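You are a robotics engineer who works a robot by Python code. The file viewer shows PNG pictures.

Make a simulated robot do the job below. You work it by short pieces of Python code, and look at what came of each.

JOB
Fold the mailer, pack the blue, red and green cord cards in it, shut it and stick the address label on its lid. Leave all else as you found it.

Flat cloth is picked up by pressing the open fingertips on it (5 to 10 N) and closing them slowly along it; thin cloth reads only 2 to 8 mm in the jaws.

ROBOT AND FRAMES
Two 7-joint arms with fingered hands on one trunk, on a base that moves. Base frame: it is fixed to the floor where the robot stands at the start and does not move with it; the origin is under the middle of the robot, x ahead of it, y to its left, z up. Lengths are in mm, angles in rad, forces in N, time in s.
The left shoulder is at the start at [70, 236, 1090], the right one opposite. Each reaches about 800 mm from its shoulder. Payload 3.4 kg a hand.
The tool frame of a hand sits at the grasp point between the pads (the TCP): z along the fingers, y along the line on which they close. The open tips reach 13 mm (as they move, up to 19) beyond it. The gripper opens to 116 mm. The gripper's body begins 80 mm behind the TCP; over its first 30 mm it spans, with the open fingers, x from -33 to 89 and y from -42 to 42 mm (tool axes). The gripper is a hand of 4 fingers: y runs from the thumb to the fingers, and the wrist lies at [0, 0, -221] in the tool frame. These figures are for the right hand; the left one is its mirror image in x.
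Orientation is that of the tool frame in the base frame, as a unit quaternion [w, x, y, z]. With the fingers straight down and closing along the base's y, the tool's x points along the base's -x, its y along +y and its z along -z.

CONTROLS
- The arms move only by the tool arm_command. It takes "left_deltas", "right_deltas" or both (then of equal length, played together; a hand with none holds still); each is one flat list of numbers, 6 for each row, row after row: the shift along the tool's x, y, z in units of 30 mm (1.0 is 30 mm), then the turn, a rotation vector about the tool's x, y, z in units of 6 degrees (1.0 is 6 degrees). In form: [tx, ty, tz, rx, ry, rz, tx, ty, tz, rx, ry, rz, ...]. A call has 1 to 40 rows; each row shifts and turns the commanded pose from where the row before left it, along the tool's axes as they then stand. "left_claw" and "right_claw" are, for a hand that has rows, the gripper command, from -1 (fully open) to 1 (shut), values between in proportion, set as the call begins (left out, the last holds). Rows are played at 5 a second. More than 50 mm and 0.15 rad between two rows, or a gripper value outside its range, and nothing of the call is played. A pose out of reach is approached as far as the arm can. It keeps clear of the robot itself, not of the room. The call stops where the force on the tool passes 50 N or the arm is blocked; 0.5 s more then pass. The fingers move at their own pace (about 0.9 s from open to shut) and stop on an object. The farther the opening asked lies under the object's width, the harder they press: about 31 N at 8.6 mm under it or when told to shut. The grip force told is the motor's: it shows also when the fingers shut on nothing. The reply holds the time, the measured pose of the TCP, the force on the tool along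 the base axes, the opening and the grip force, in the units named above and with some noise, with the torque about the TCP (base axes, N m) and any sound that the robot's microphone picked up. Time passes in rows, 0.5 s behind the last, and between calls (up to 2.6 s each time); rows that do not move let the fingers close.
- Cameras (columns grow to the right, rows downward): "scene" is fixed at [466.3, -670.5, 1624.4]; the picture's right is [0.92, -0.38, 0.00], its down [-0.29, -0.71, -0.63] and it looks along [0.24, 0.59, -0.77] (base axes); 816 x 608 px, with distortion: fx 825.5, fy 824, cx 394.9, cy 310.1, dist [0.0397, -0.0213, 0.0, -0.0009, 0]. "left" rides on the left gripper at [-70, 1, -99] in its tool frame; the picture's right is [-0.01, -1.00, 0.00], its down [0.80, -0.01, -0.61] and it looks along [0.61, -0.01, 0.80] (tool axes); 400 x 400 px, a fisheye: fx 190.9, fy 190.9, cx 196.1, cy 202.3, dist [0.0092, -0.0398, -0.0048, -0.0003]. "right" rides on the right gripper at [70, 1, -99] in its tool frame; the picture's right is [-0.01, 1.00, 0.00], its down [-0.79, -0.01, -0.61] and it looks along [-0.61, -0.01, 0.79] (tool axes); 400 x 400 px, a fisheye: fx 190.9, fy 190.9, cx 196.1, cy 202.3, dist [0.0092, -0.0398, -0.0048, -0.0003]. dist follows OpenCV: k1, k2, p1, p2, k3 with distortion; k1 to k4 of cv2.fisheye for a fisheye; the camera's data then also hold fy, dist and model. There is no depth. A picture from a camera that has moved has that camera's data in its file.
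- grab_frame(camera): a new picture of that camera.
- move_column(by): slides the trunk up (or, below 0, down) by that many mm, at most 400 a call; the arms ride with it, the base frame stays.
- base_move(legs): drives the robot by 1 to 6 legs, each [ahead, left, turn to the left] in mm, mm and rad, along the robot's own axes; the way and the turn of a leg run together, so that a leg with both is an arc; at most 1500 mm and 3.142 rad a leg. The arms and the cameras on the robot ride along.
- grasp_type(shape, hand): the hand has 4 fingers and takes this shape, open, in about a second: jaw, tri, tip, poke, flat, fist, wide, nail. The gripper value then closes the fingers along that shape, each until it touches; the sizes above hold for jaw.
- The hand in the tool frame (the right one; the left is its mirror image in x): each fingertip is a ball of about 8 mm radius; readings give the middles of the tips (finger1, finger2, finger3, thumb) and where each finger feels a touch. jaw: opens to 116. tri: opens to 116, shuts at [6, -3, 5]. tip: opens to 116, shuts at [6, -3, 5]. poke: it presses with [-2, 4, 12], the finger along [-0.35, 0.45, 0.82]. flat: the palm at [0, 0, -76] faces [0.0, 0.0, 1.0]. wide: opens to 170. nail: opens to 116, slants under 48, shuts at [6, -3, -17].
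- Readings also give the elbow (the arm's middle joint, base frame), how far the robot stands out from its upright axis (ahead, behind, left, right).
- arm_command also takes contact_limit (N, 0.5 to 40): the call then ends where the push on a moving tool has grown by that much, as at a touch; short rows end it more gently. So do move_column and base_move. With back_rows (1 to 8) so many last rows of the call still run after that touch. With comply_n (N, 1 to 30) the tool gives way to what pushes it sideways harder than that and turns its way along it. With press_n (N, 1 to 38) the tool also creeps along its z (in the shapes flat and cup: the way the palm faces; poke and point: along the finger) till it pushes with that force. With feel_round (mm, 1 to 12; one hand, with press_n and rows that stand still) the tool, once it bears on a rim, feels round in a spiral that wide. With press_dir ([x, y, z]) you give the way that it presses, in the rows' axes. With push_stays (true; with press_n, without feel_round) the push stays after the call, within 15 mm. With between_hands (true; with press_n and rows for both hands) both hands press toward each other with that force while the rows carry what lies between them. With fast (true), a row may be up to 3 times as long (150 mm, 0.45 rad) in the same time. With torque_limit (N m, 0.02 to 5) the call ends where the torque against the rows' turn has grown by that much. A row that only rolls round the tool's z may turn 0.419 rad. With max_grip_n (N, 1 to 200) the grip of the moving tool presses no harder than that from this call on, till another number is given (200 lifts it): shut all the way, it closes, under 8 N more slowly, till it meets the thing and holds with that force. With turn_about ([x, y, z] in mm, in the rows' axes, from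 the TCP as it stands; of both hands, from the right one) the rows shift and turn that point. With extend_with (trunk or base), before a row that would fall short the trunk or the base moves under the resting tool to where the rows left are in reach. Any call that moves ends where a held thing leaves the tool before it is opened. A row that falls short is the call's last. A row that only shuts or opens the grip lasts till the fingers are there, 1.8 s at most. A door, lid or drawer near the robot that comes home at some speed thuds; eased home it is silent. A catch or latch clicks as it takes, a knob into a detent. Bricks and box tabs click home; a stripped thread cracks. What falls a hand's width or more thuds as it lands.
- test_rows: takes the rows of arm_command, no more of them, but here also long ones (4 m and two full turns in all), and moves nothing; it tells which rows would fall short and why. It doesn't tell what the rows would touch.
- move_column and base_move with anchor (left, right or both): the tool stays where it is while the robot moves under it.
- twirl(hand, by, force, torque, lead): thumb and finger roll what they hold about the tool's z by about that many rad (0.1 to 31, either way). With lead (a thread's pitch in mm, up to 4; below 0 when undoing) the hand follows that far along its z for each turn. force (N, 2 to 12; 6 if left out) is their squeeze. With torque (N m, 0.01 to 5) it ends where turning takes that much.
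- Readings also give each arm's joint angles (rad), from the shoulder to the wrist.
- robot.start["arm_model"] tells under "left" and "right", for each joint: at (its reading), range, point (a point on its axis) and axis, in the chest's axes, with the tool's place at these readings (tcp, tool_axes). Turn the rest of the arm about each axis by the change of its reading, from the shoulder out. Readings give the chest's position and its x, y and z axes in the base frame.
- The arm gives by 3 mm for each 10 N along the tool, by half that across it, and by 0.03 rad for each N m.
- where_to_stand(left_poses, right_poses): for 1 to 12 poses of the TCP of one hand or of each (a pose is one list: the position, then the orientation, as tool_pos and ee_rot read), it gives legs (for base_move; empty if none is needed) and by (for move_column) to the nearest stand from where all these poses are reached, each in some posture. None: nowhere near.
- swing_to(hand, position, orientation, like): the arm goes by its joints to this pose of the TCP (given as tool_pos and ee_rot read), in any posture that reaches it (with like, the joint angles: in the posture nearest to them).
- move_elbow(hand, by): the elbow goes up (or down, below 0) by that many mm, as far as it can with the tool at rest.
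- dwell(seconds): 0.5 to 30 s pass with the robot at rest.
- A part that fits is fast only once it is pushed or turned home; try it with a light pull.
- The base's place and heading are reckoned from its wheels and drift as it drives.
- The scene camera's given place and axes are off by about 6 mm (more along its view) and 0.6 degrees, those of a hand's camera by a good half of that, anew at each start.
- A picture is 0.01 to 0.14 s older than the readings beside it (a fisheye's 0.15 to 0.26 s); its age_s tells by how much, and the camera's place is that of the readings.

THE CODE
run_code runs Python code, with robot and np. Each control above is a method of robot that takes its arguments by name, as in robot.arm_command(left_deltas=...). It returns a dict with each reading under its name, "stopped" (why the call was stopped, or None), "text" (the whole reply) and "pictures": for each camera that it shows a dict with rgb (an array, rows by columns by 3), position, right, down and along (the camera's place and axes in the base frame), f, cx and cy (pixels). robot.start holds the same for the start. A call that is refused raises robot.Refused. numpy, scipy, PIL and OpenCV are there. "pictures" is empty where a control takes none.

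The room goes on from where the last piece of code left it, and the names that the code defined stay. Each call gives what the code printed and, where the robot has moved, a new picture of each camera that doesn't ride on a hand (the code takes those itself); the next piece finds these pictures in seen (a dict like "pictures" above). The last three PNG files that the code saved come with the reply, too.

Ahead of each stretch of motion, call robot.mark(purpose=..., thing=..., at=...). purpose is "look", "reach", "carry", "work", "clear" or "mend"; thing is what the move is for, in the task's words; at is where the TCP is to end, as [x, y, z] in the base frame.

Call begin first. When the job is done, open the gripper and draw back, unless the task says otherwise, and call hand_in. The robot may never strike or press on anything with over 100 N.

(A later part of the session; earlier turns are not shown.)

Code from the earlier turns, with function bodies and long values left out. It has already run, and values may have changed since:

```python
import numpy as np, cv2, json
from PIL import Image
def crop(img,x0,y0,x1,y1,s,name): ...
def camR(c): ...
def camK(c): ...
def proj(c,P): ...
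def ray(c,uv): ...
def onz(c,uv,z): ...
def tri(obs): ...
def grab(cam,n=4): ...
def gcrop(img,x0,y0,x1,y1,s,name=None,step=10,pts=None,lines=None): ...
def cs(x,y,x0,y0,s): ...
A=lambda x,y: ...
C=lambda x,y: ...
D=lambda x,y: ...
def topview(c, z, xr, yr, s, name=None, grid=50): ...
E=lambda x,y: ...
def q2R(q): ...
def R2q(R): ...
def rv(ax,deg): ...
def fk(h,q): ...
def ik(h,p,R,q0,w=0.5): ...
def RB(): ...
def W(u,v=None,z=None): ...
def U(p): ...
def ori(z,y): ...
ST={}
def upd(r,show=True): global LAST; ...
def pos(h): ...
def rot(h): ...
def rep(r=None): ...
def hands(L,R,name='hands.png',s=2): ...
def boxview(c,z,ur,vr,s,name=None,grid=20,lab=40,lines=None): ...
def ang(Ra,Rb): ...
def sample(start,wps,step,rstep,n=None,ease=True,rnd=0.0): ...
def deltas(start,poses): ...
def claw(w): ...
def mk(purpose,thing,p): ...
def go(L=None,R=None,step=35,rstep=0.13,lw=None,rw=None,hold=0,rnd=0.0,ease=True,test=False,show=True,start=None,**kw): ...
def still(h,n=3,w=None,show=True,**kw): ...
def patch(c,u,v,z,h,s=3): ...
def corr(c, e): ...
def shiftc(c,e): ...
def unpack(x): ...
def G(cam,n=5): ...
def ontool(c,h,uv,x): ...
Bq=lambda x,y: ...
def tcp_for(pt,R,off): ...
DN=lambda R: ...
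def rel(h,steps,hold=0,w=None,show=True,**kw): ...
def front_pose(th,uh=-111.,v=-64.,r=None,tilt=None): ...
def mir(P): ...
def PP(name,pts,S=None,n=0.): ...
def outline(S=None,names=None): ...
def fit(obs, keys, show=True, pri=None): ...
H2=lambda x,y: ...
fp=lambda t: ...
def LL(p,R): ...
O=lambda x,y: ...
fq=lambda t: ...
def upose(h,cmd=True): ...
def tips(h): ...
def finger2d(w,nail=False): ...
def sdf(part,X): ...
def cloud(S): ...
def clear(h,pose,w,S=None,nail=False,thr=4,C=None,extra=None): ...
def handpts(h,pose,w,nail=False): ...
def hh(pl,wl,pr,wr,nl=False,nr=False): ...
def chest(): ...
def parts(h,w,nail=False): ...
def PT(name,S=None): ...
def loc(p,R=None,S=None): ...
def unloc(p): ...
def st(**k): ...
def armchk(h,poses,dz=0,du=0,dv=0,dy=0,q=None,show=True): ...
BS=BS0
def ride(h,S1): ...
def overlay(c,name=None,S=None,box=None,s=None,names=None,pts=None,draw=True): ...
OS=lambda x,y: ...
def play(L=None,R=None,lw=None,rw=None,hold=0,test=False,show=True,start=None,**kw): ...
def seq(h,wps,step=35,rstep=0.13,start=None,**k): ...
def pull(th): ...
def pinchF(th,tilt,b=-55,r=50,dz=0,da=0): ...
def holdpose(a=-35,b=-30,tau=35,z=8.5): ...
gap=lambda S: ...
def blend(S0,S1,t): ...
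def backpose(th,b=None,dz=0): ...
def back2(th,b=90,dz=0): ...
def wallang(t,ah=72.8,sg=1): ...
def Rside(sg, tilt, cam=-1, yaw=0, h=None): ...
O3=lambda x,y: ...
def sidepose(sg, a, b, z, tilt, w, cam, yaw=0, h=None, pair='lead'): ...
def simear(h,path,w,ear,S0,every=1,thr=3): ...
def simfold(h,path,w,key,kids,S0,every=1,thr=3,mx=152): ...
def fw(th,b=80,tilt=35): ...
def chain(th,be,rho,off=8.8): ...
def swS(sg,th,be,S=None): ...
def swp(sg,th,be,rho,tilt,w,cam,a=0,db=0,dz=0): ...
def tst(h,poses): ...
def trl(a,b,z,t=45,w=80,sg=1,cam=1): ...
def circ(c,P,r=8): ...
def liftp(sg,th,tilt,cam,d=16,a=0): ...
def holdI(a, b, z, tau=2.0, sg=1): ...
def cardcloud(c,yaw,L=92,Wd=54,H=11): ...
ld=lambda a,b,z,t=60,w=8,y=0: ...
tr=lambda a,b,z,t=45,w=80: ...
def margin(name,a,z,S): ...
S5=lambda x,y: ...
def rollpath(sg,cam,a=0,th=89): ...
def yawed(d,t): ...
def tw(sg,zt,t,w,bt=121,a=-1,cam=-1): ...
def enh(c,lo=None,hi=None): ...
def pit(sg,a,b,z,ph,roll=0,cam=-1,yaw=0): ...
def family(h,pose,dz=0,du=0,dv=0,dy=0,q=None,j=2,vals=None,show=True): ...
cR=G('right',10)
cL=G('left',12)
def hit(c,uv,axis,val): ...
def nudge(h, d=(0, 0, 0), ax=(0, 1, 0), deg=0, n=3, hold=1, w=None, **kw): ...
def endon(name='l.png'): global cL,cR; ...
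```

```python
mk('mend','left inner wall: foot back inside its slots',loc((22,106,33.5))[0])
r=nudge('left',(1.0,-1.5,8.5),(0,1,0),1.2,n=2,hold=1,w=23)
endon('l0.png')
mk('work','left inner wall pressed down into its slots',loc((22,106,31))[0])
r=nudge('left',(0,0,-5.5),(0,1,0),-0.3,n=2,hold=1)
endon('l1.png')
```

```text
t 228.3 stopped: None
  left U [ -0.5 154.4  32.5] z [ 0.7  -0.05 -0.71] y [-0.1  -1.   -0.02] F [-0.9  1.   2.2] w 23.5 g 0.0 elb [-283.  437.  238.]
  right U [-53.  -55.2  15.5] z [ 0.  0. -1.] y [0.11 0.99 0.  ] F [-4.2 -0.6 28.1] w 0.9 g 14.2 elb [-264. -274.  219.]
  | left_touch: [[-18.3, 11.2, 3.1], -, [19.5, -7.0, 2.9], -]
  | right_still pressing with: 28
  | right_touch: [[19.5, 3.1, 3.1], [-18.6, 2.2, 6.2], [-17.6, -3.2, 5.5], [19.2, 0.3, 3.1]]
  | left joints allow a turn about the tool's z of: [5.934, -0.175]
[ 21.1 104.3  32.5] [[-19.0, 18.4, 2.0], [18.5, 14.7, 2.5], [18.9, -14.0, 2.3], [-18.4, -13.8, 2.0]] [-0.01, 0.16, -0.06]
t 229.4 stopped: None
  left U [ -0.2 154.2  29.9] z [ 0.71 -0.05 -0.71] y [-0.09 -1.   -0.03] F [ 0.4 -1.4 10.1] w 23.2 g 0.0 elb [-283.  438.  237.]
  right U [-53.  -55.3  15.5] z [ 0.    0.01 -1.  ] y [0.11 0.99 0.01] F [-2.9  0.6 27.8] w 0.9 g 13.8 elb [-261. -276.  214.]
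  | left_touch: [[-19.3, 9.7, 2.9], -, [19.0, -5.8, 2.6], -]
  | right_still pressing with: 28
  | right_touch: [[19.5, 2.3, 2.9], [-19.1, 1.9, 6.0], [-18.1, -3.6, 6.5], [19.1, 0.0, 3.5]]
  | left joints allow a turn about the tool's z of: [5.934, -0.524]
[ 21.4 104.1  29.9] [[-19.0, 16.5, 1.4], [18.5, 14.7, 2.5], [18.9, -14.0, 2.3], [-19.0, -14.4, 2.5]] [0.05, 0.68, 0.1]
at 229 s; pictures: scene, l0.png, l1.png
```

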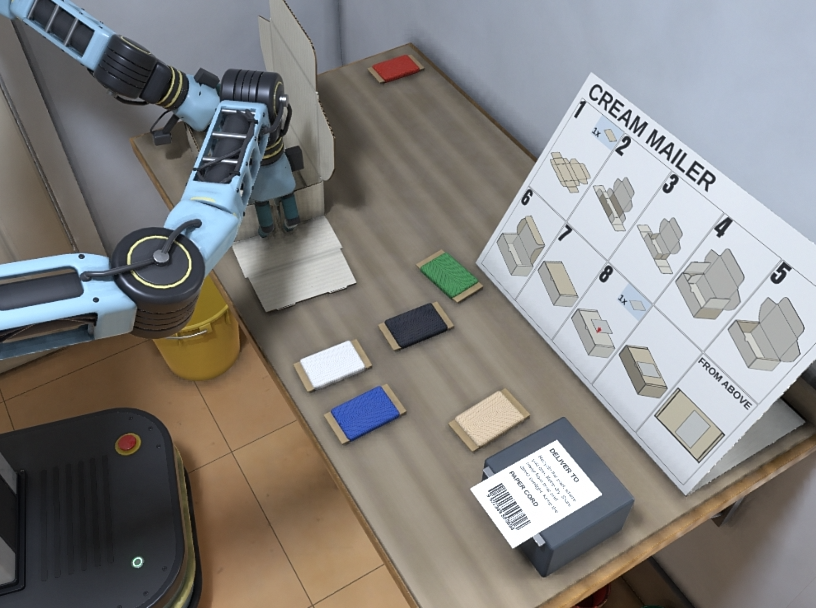

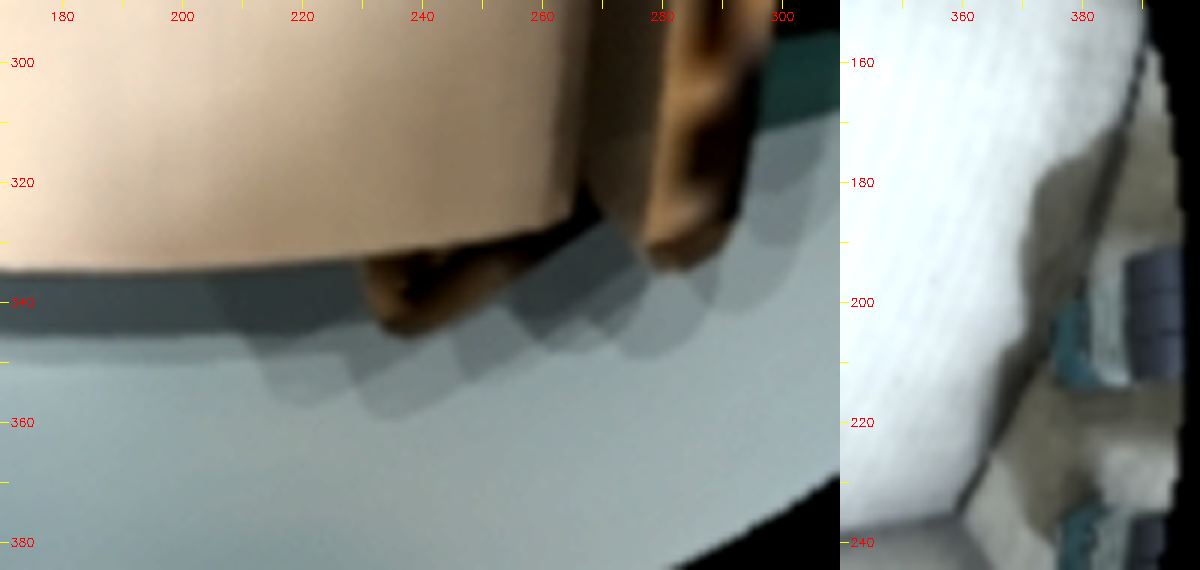

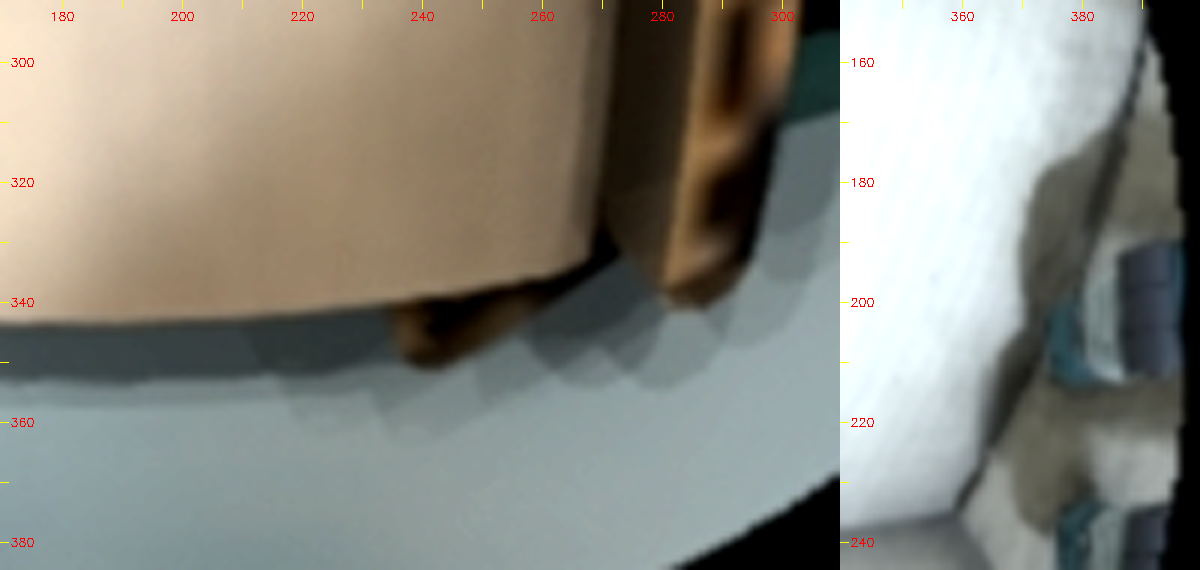

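```python
r=nudge('left',(0,2.6,0),(1,0,0),3.5,n=4,hold=5,w=0,max_grip_n=20)
endon()
```

```text
t 231.3 stopped: None
  left U [ -0.  157.6  30.7] z [ 0.71  0.   -0.71] y [-0.09 -0.99 -0.09] F [ 2.6 -2.5  7.3] w 11.5 g 20.3 elb [-278.  434.  230.]
  right U [-52.9 -55.2  15.5] z [ 0.    0.01 -1.  ] y [0.11 0.99 0.01] F [-3.2  0.3 29.1] w 0.9 g 14.2 elb [-261. -276.  214.]
  | left_mean force: [2.36, -1.8, 8.07]
  | left_touch: [[-19.2, 6.3, 2.0], [18.8, 4.3, 2.2], [19.4, -5.1, 2.6], [-17.9, -2.9, 3.2]]
  | right_mean force: [-3.36, -0.41, 28.23]
  | right_still pressing with: 28
  | right_touch: [[19.3, 2.7, 2.5], [-18.9, 2.5, 5.9], [-17.3, -3.7, 5.9], [18.4, 0.6, 2.9]]
  | left joints allow a turn about the tool's z of: [5.934, -0.175]
[ 21.2 107.5  30.7] [[-18.9, 11.6, 1.1], [19.4, 9.1, 2.6], [19.2, -10.1, 2.1], [-19.1, -7.1, 2.4]] [0.1, 0.87, 0.22]
at 231 s; pictures: scene, l.png
```

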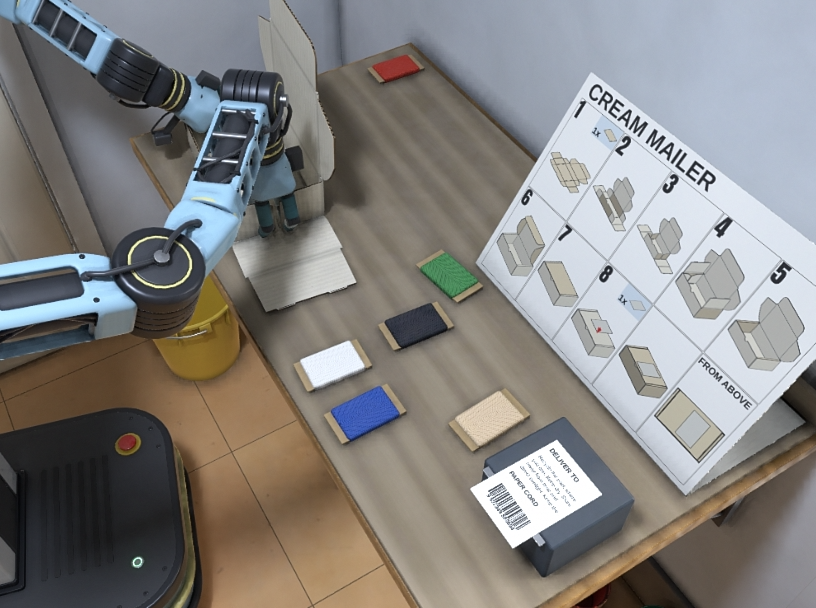

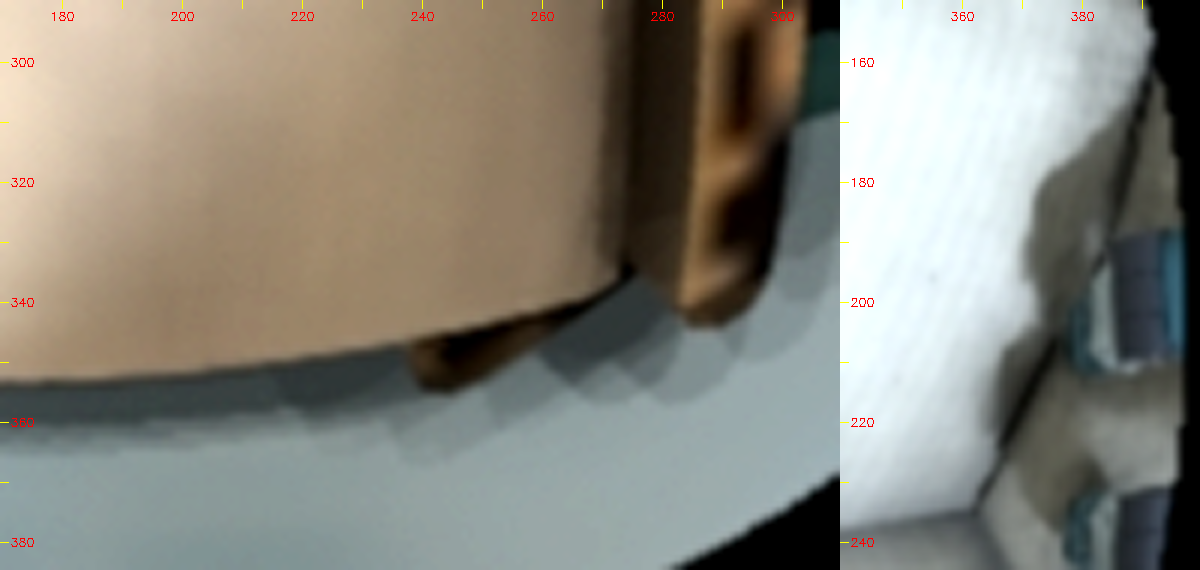

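```python
print(ST['left_joint angles'])
ax=np.array([0.8,-3.2,0]); 
r=nudge('left',(0,0,-10.5),ax,np.linalg.norm(ax),n=5,hold=2,max_grip_n=9)
endon(); print(ST['left_joint angles'])
```

```text
[0.681, 1.323, -1.051, 2.344, -2.737, 1.262, 2.857]
t 232.8 stopped: None
  left U [ -0.8 155.8  27.5] z [ 0.73  0.02 -0.69] y [-0.08 -0.99 -0.11] F [ 2.9 -2.5 26.1] w 12.2 g 9.1 elb [-266.  428.  250.]
  right U [-53.  -55.4  15.5] z [ 0.    0.01 -1.  ] y [0.11 0.99 0.01] F [-0.3  1.8 27.1] w 0.9 g 14.4 elb [-263. -273.  215.]
  | left_mean force: [4.0, -2.4, 26.31]
  | left_touch: [[-19.4, 6.0, 2.0], [18.0, 2.2, 3.4], [19.8, -5.6, 1.6], [-17.9, -4.2, 3.0]]
  | right_mean force: [-1.32, 2.16, 26.28]
  | right_still pressing with: 28
  | right_touch: [[19.6, 2.6, 4.0], [-19.1, 1.5, 5.3], [-18.0, -3.8, 5.7], [19.6, -0.6, 3.3]]
  | left joints allow a turn about the tool's z of: [6.283, 0.0]
[ 20.6 105.6  27.5] [[-18.9, 11.6, 1.1], [19.4, 9.1, 2.6], [18.7, -11.5, 2.8], [-18.0, -9.9, 4.1]] [0.37, 1.4, 0.64]
[1.026, 1.337, -1.438, 2.346, -2.773, 1.253, 2.958]
at 233 s; pictures: scene, l.png
```

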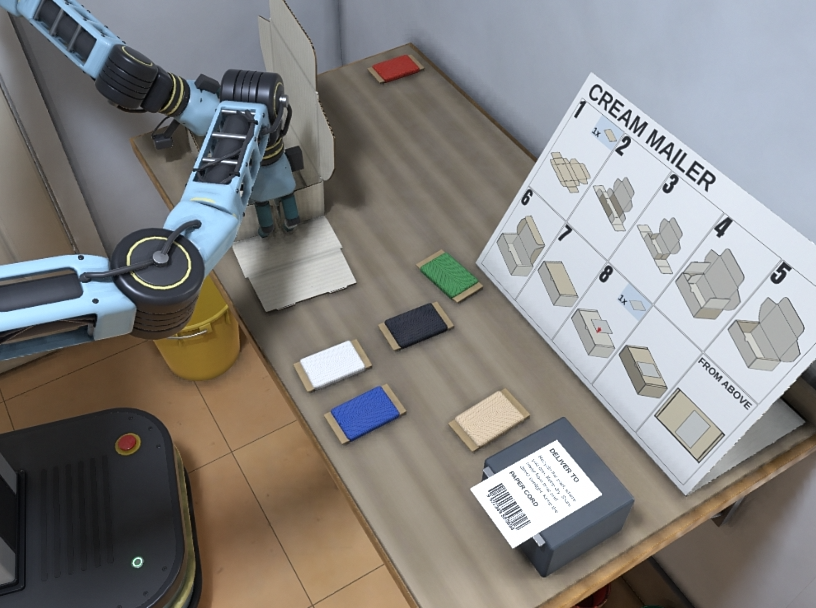

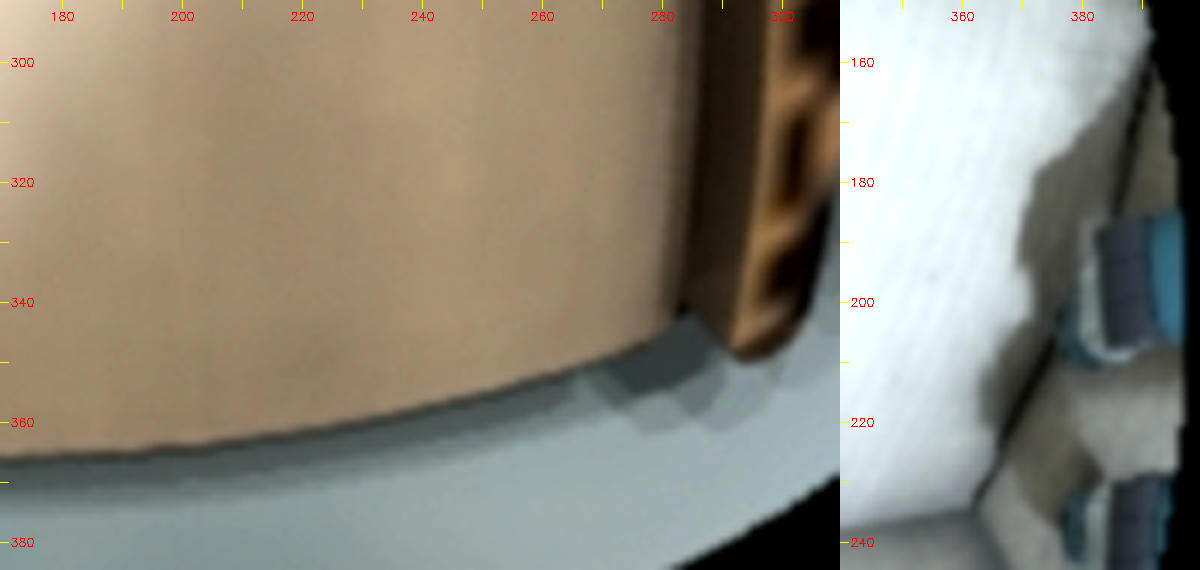

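```python
print(LAST['text']); print([k for k in LAST])
cL=G('left',12); cR=G('right',12); cS=G('scene',10)
overlay(enh(cL,5,150),'l.png',box=(0,0,400,400),s=2.5,draw=False)
overlay(enh(cR,10,170),'r.png',box=(320,120,400,290),s=7,draw=False)
overlay(cS,'s.png',box=(140,90,240,190),s=9,draw=False)
```

```text
time_s: 232.8
left_tool_pos: [655.0, 423.4, 790.8]
left_ee_rot: [-0.062, 0.918, 0.005, 0.391]
left_wrist_force: [3.2, -2.1, 26.1]
left_mean force: [4.0, -2.4, 26.31]
left_torque: [0.37, 1.4, 0.64]
left_width: 12.2
left_finger_force: 9.1
left_shape: jaw
left_fingertips: [[-18.9, 11.6, 1.1], [19.4, 9.1, 2.6], [18.7, -11.5, 2.8], [-18.0, -9.9, 4.1]]
left_touch: [[-19.4, 6.0, 2.0], [18.0, 2.2, 3.4], [19.8, -5.6, 1.6], [-17.9, -4.2, 3.0]]
left_joint angles: [1.026, 1.337, -1.438, 2.346, -2.773, 1.253, 2.958]
left_elbow: [355.2, 657.5, 1012.9]
right_tool_pos: [631.7, 207.1, 778.8]
right_ee_rot: [0.001, -0.013, 1.0, 0.004]
right_wrist_force: [-0.5, 1.7, 27.1]
right_mean force: [-1.32, 2.16, 26.28]
right_still pressing with: 28
right_torque: [0.01, 0.15, 0.01]
right_width: 0.9
right_finger_force: 14.4
right_shape: jaw
right_fingertips: [[18.3, 6.9, 2.7], [-19.3, 5.9, 4.5], [-19.4, -7.3, 4.4], [17.7, -4.8, 2.8]]
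right_touch: [[19.6, 2.6, 4.0], [-19.1, 1.5, 5.3], [-18.0, -3.8, 5.7], [19.6, -0.6, 3.3]]
right_joint angles: [1.271, -0.082, -1.335, 1.117, 1.19, -1.656, -0.569]
right_elbow: [453.2, -37.1, 978.5]
left joints allow a turn about the tool's z of: [6.283, 0.0]
trunk travel left (down, up): [-562.0, 378.0]
robot x, y, heading: [144.0, 184.6, -0.118]
stands out: [524.0, 263.0, 559.0, 294.0]
chest position: [144.8, 183.6, 1054.2]
chest axes: [[0.993, -0.1179, 0.0027], [0.1179, 0.993, 0.0011], [-0.0028, -0.0008, 1.0]]
['stopped', 'text', 'time_s', 'left_tool_pos', 'left_ee_rot', 'left_wrist_force', 'left_mean force', 'left_torque', 'left_width', 'left_finger_force', 'left_shape', 'left_fingertips', 'left_touch', 'left_joint angles', 'left_elbow', 'right_tool_pos', 'right_ee_rot', 'right_wrist_force', 'right_mean force', 'right_still pressing with', 'right_torque', 'right_width', 'right_finger_force', 'right_shape', 'right_fingertips', 'right_touch', 'right_joint angles', 'right_elbow', "left joints allow a turn about the tool's z of", 'trunk travel left (down, up)', 'robot x, y, heading', 'stands out', 'chest position', 'chest axes', 'pictures']
at 233 s; pictures: l.png, r.png, s.png
```

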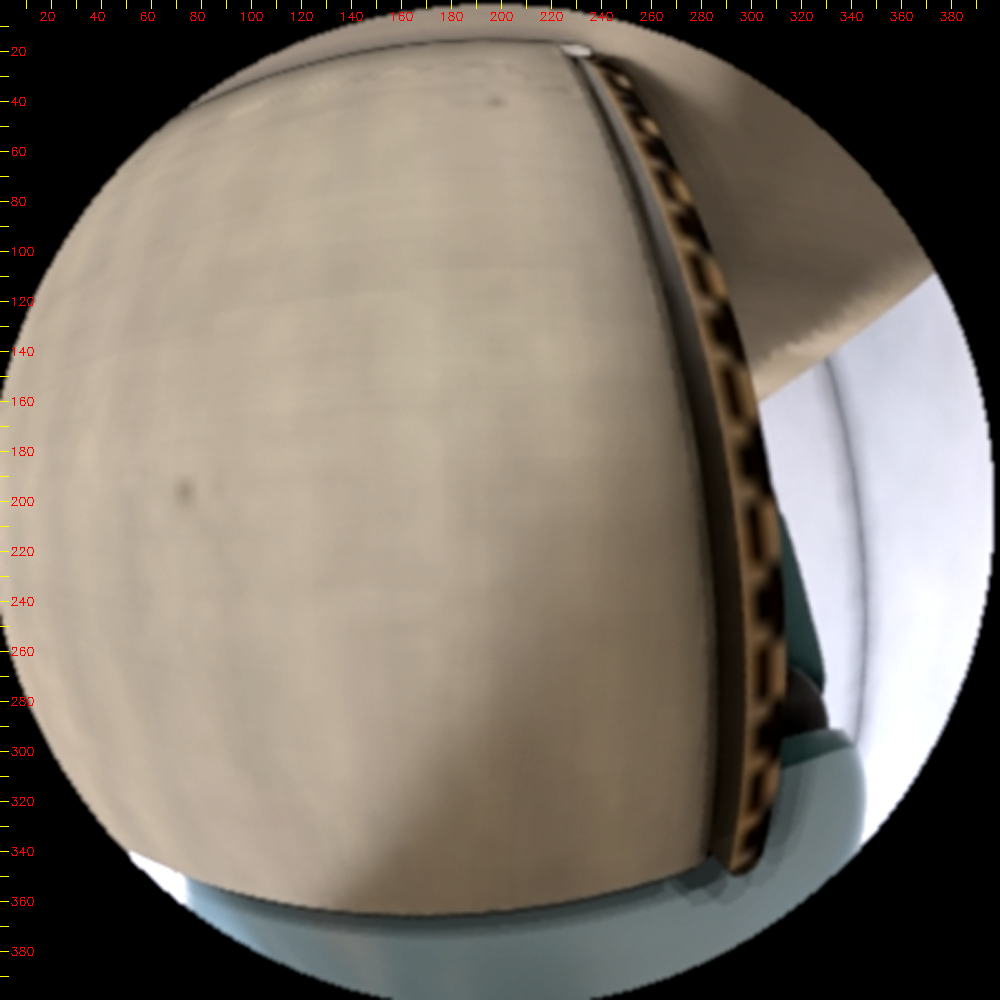

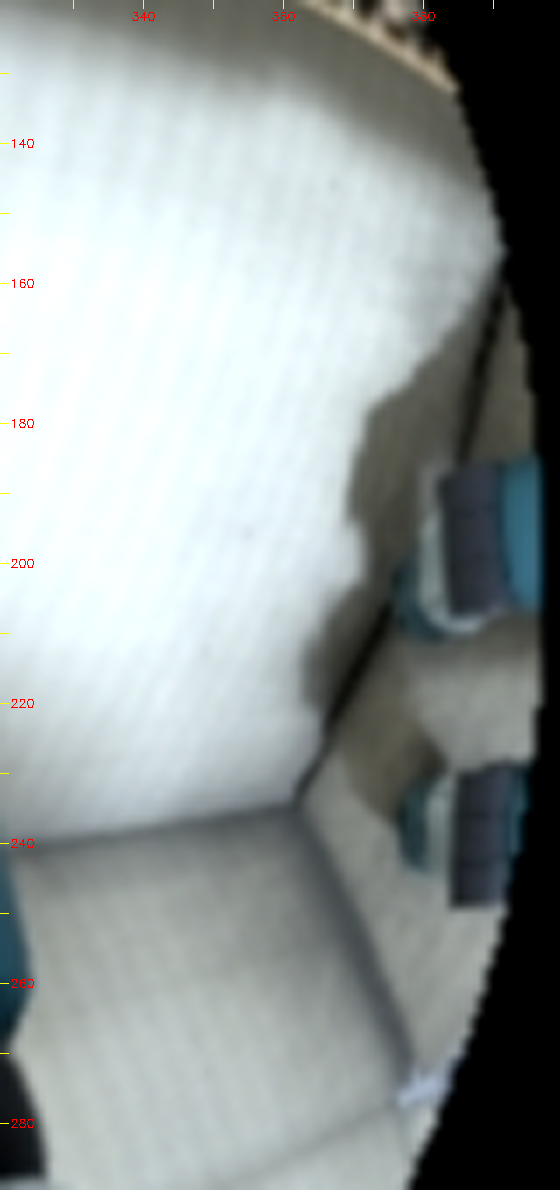

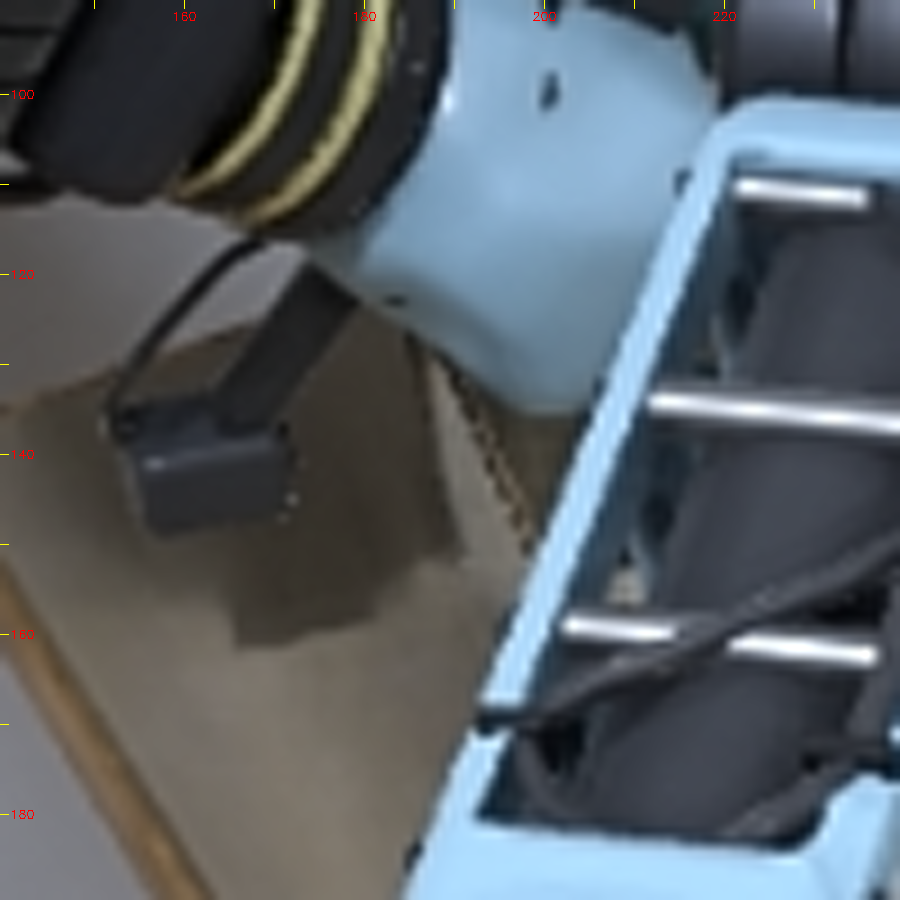

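```python
print(unloc(tips('left')).round(1))
r=nudge('left',(0,0.8,-2.5),n=3,hold=3,max_grip_n=200)
print(unloc(tips('left')).round(1),ST['left_joint angles'],ST['left_torque'],ST['left_fingertips'])
cL=G('left',12); cR=G('right',12)
overlay(enh(cL,5,150),'l.png',box=(0,0,400,400),s=2.5,draw=False)
overlay(enh(cR,10,170),'r.png',box=(320,120,400,290),s=7,draw=False)
```

```text
[[  8.8  95.2  11.9]
 [ 36.3  95.8  38.7]
 [ 35.1 116.4  40.3]
 [ 10.7 116.8  12.8]]
t 234.1 stopped: None
  left U [  0.2 156.3  28. ] z [ 0.73  0.02 -0.68] y [-0.07 -0.99 -0.11] F [ 3.9 -5.6 29.4] w 12.6 g 31.2 elb [-267.  428.  247.]
  right U [-53.2 -55.6  15.4] z [ 0.    0.01 -1.  ] y [0.11 0.99 0.01] F [ 0.9  2.8 28.6] w 1.0 g 14.3 elb [-262. -274.  220.]
  | left_mean force: [3.46, -3.9, 30.11]
  | left_touch: [[-18.7, 4.6, 1.0], [18.3, 3.3, 2.7], [19.2, -6.1, 2.4], [-17.2, -4.3, 2.2]]
  | right_mean force: [-0.19, 2.44, 26.18]
  | right_still pressing with: 28
  | right_touch: [[19.2, 3.1, 2.6], [-18.4, 3.4, 6.7], [-17.9, -3.4, 5.2], [19.2, -0.5, 3.0]]
  | left joints allow a turn about the tool's z of: [6.283, 0.0]
[[  9.6  97.1  12.4]
 [ 36.2  98.1  39.7]
 [ 35.4 116.7  41.7]
 [ 11.2 116.5  13.7]] [1.025, 1.333, -1.438, 2.34, -2.777, 1.257, 2.958] [0.44, 1.45, 0.74] [[-19.0, 10.4, 1.1], [19.0, 7.4, 1.7], [18.9, -11.3, 1.7], [-18.0, -8.9, 3.4]]
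at 234 s; pictures: scene, l.png, r.png
```

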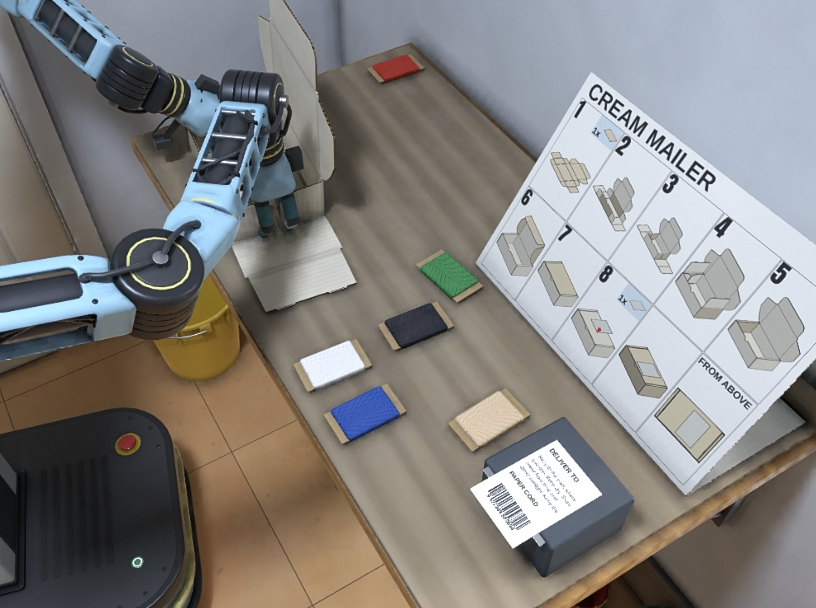

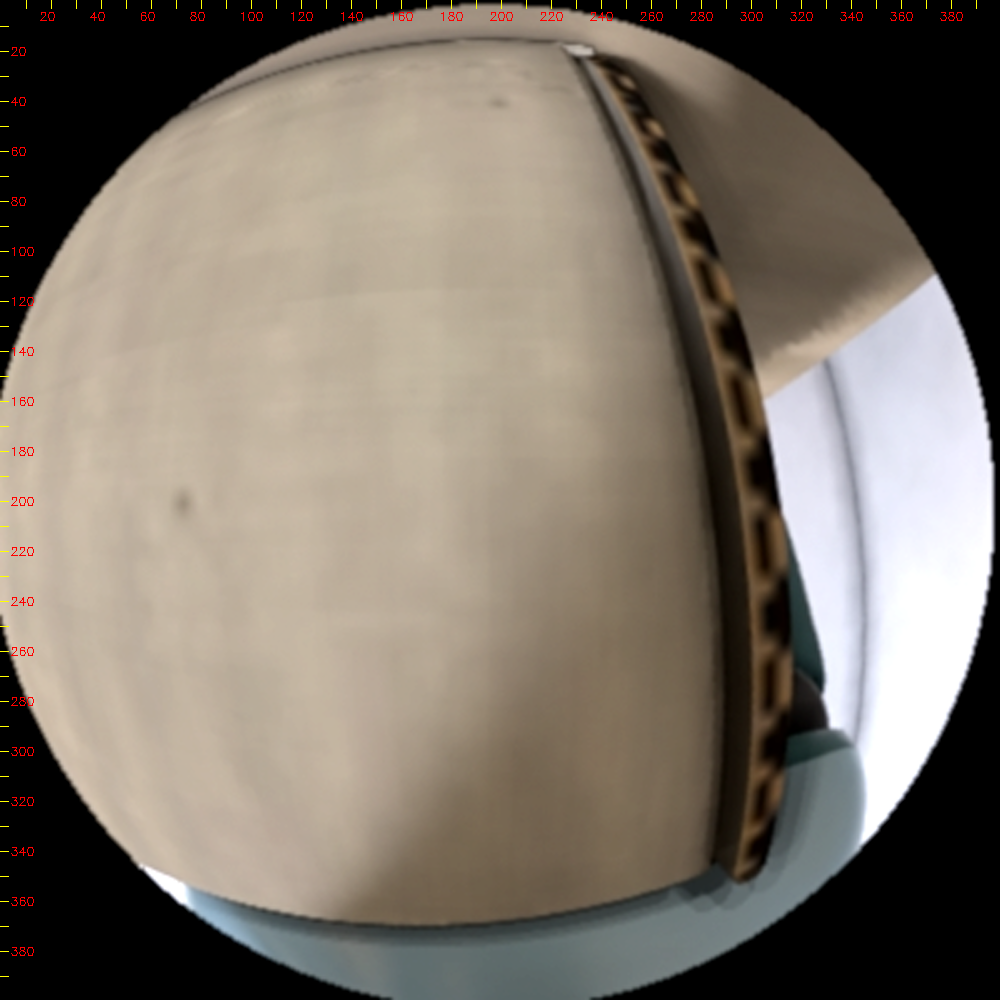

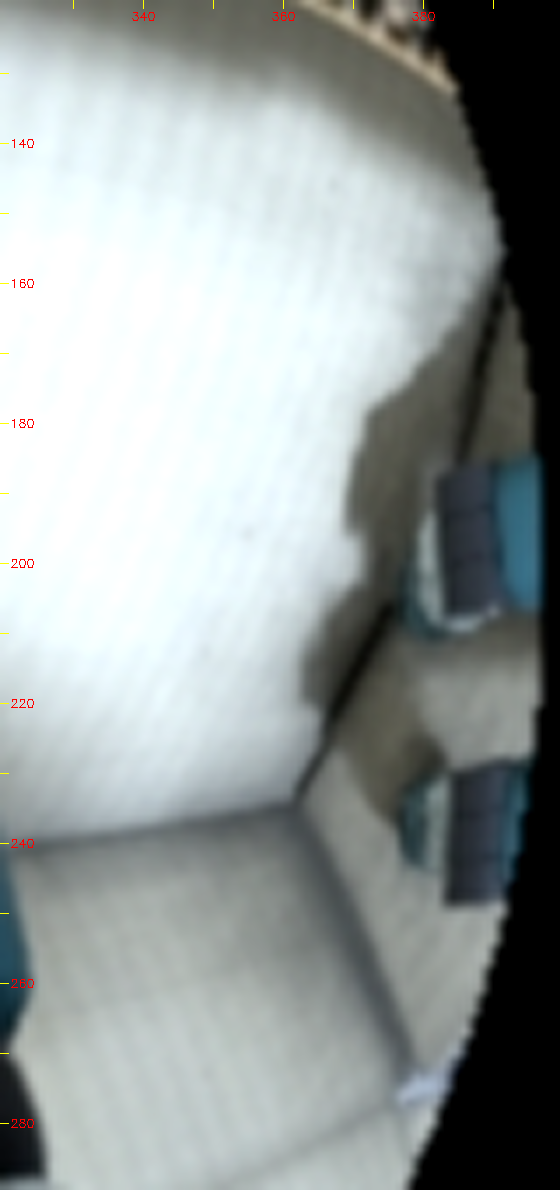

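```python
BS.update(oL=90,sL=60,iL=120)
capP=lambda z,b=106,a=-38,t=20,w=30: sidepose(1,a,b,z,t,w,-1)
pm,Rm=upose('left',False); print(unloc(pm))
wps=[pit(1,21,103,44,44,-4),pit(1,19,101,62,27,0),pit(1,-5,103,92,10,8),capP(97)]
st0=(pm+np.array([0,0,-9.]),Rm)
pth=seq('left',wps,step=18,rstep=0.12,rnd=0.5)
print(len(pth),tst('left',pth))
Cw=cloud(st(sL=50,iL=100))
for P in pth: print(unloc(P[0]).round(),clear('left',P,30,C=Cw,thr=5)[:4],hh(P,30,upose('right',False),0))
armchk('left',wps+[capP(75)])
footP=lambda b,z,t=52,a=18: sidepose(-1,a,b,z,t,0,-1)
for b,z in((96,24),(80,28),(62,45)):
    P=footP(b,z); print(b,z,clear('right',P,0,st(B=84,F=84,eFR=72,eBR=70),thr=8)[:6],hh(capP(76),30,P,0)); armchk('right',[P])
```

```text
[ 21.52990842 106.30772217  28.        ]
10 every row is in reach
[ 22. 106.  30.] [(-8.9, 'iL', 'body'), (-8.9, 'sL', 'body'), (-7.9, 'iL', 'f1d'), (-7.3, 'iL', 'f1m')] (110.4, 'f2p')
[ 21. 103.  45.] [(-8.4, 'iL', 'f1d'), (3.2, 'iL', 'f2d'), (3.8, 'iL', 'f1m')] (109.2, 'f1p')
[ 20. 102.  53.] [(-3.8, 'iL', 'f1d')] (110.5, 'f1p')
[ 19. 101.  60.] [(1.3, 'iL', 'f1d')] (113.2, 'f1p')
[ 13. 101.  69.] [(4.8, 'oL', 'thd')] (116.4, 'body')
[  5. 102.  80.] [] (119.3, 'body')
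[ -4. 104.  90.] [] (123.2, 'body')
[-17. 113.  93.] [] (135.9, 'body')
[-31. 124.  93.] [] (151.1, 'body')
[-38. 129.  94.] [] (158.8, 'body')
  e 0.0 [ 1.07  1.35 -1.39  2.35 -2.63  1.24  2.93] elb [-272.  432.  254.] wr [-155.  156.  203.]
  e 0.0 [ 1.19  1.31 -1.28  2.19 -2.1   1.33  2.63] elb [-259.  425.  263.] wr [-103.  163.  259.]
  e 0.0 [ 1.26  1.3  -1.18  2.03 -1.64  1.47  2.41] elb [-255.  423.  272.] wr [-61. 191. 308.]
  e 0.0 [ 1.21  1.45 -1.17  1.95 -1.3   1.43  2.19] elb [-290.  445.  282.] wr [-47. 261. 302.]
  e 0.0 [ 1.18  1.45 -1.2   1.95 -1.33  1.38  2.17] elb [-291.  445.  279.] wr [-47. 261. 280.]
96 24 [(-0.0, 'iL', 'f1d'), (0.1, 'iL', 'f2d'), (1.0, 'base', 'thp'), (1.2, 'base', 'f3p'), (2.0, 'base', 'thm'), (2.1, 'base', 'f3m')] (10.9, 'f1p')
  e 0.0 [ 1.06 -0.4  -0.99  0.58  1.46 -1.02 -1.11] elb [-288. -189.  187.] wr [-26. -36. 157.]
80 28 [(5.0, 'base', 'thp'), (5.1, 'base', 'f3p'), (6.0, 'base', 'thm'), (6.1, 'base', 'f3m'), (6.5, 'base', 'thd'), (6.6, 'base', 'f3d')] (23.9, 'f1p')
  e 0.0 [ 1.03 -0.31 -0.99  0.72  1.44 -1.04 -1.05] elb [-288. -210.  175.] wr [-28. -51. 161.]
62 45 [] (36.8, 'f1m')
  e 0.0 [ 1.02 -0.23 -0.99  0.86  1.43 -1.08 -0.98] elb [-288. -232.  169.] wr [-30. -69. 178.]
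at 234 s; pictures: scene
```

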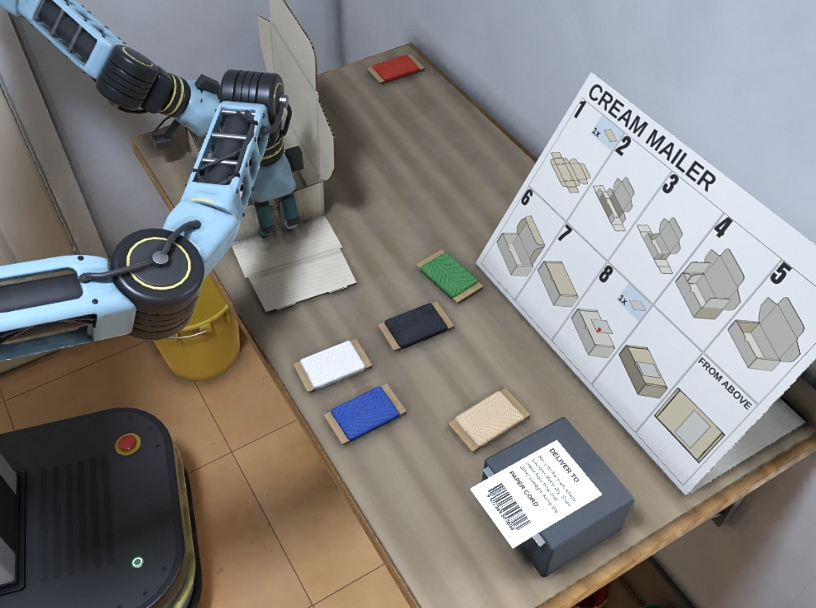

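```python
mk('mend','left inner wall: fingertips onto its top',loc((21,103,40))[0])
ax=np.array([-1.5,4.5,0])
r=nudge('left',(0,-2.5,20),ax,np.linalg.norm(ax),n=3,hold=0,w=30)
print(unloc(upose('left')[0]),unloc(tips('left')).round(1),ST['left_joint angles'])
cL=G('left',12); cR=G('right',12)
overlay(enh(cL,5,150),'l.png',box=(0,0,400,400),s=2.5,draw=False)
overlay(enh(cR,10,170),'r.png',box=(320,120,400,290),s=7,draw=False)
```

```text
t 235.3 stopped: None
  left U [  2.5 155.4  39.1] z [ 0.7  -0.02 -0.72] y [-0.1  -0.99 -0.08] F [0.3 0.2 0.3] w 34.0 g 0.1 elb [-271.  433.  256.]
  right U [-52.8 -55.2  15.4] z [ 0.  0. -1.] y [0.11 0.99 0.  ] F [-5.1 -1.4 27.7] w 1.0 g 13.6 elb [-262. -274.  220.]
  | left_touch: [[-20.2, 26.9, 7.8], -, -, -]
  | right_still pressing with: 28
  | right_touch: [[19.5, 2.8, 3.3], [-18.9, 2.1, 5.4], [-17.7, -3.1, 6.3], [18.7, 0.5, 3.5]]
  | left joints allow a turn about the tool's z of: [5.934, -0.175]
[ 23.91830712 105.66308922  39.1       ] [[ 14.6  73.6  20.3]
 [ 40.4  82.3  47.6]
 [ 39.7 127.9  51. ]
 [ 13.7 128.7  25.6]] [1.059, 1.365, -1.398, 2.346, -2.646, 1.216, 2.896]
at 235 s; pictures: scene, l.png, r.png
```

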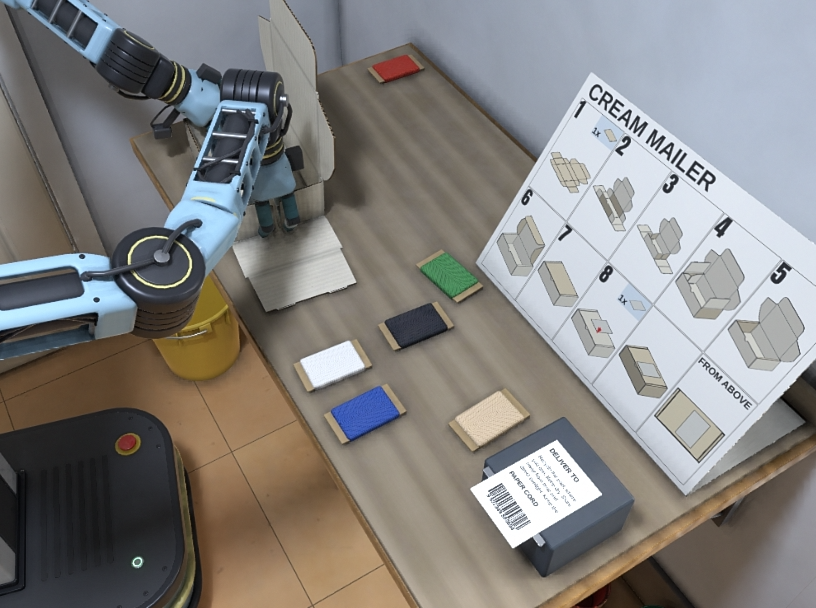

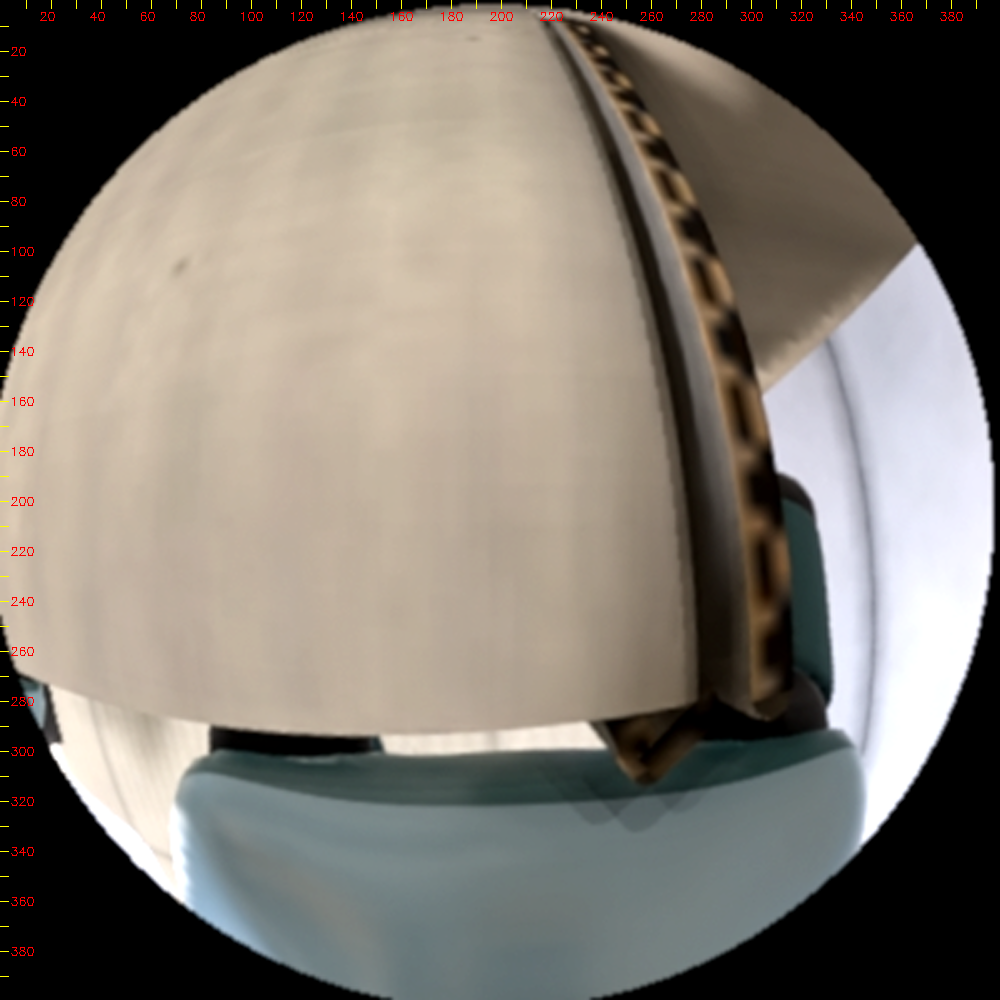

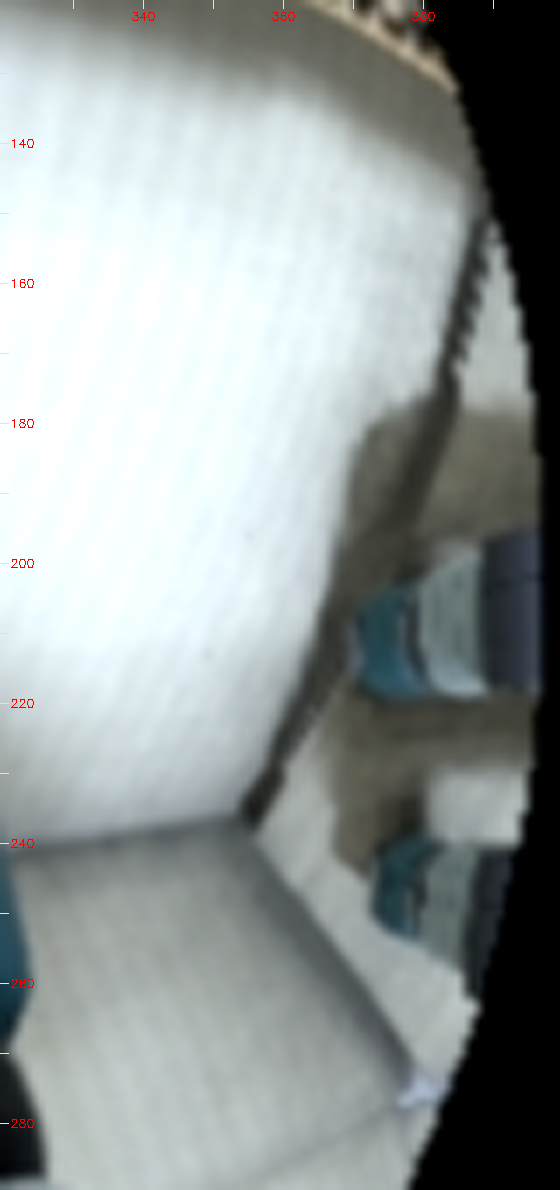

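```python
print(unloc(tips('right')).round(1))
mk('mend','front wall eased off the left inner wall',upose('right',False)[0]+np.array([0,0,2.5]))
r=nudge('right',(-0.5,0,11),(0,1,0),4,n=4,hold=3)
print(unloc(upose('right')[0]),unloc(tips('right')).round(1),unloc(tips('left')).round(1),ST['left_torque'])
cL=G('left',12); cR=G('right',12)
overlay(enh(cL,5,150),'l.png',box=(0,0,400,400),s=2.5,draw=False)
overlay(cR,'r.png',box=(0,0,400,400),s=3,names=['base','F','B','oR','iR'])
```

```text
[[ -24.8 -103.1   12.7]
 [  12.8 -103.9   10.9]
 [  12.9 -117.1   11. ]
 [ -24.2 -114.8   12.6]]
t 237.1 stopped: None
  left U [  3.9 155.1  38.4] z [ 0.7  -0.02 -0.72] y [-0.1  -0.99 -0.07] F [ 0.4 -1.6  0.4] w 31.5 g 0.1 elb [-271.  433.  256.]
  right U [-51.3 -55.1  16.9] z [-0.06  0.01 -1.  ] y [0.11 0.99 0.  ] F [-0.3  2.3  6.7] w 0.1 g 14.4 elb [-263. -268.  219.]
  | left_mean force: [0.54, -0.56, 0.01]
  | left_touch: [[-20.3, 19.3, 6.8], -, -, -]
  | right_mean force: [-2.16, 1.81, 6.88]
  | right_touch: [[18.4, 2.8, 3.6], [-20.6, 2.7, 6.5], [-19.3, -2.9, 4.3], [19.2, 0.0, 3.9]]
  | right joints allow a turn about the tool's z of: [3.84, -2.269]
[  -4.97598235 -109.96449604   14.89943576] [[ -23.6 -101.    13.9]
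 [  14.  -103.6   11.3]
 [  14.1 -116.8   11.3]
 [ -23.7 -114.8   13.2]] [[ 15.3  80.   19.4]
 [ 41.8  82.2  47. ]
 [ 41.1 127.9  50.3]
 [ 15.1 128.5  24.8]] [-0.02, 0.01, 0.02]
at 237 s; pictures: scene, l.png, r.png
```

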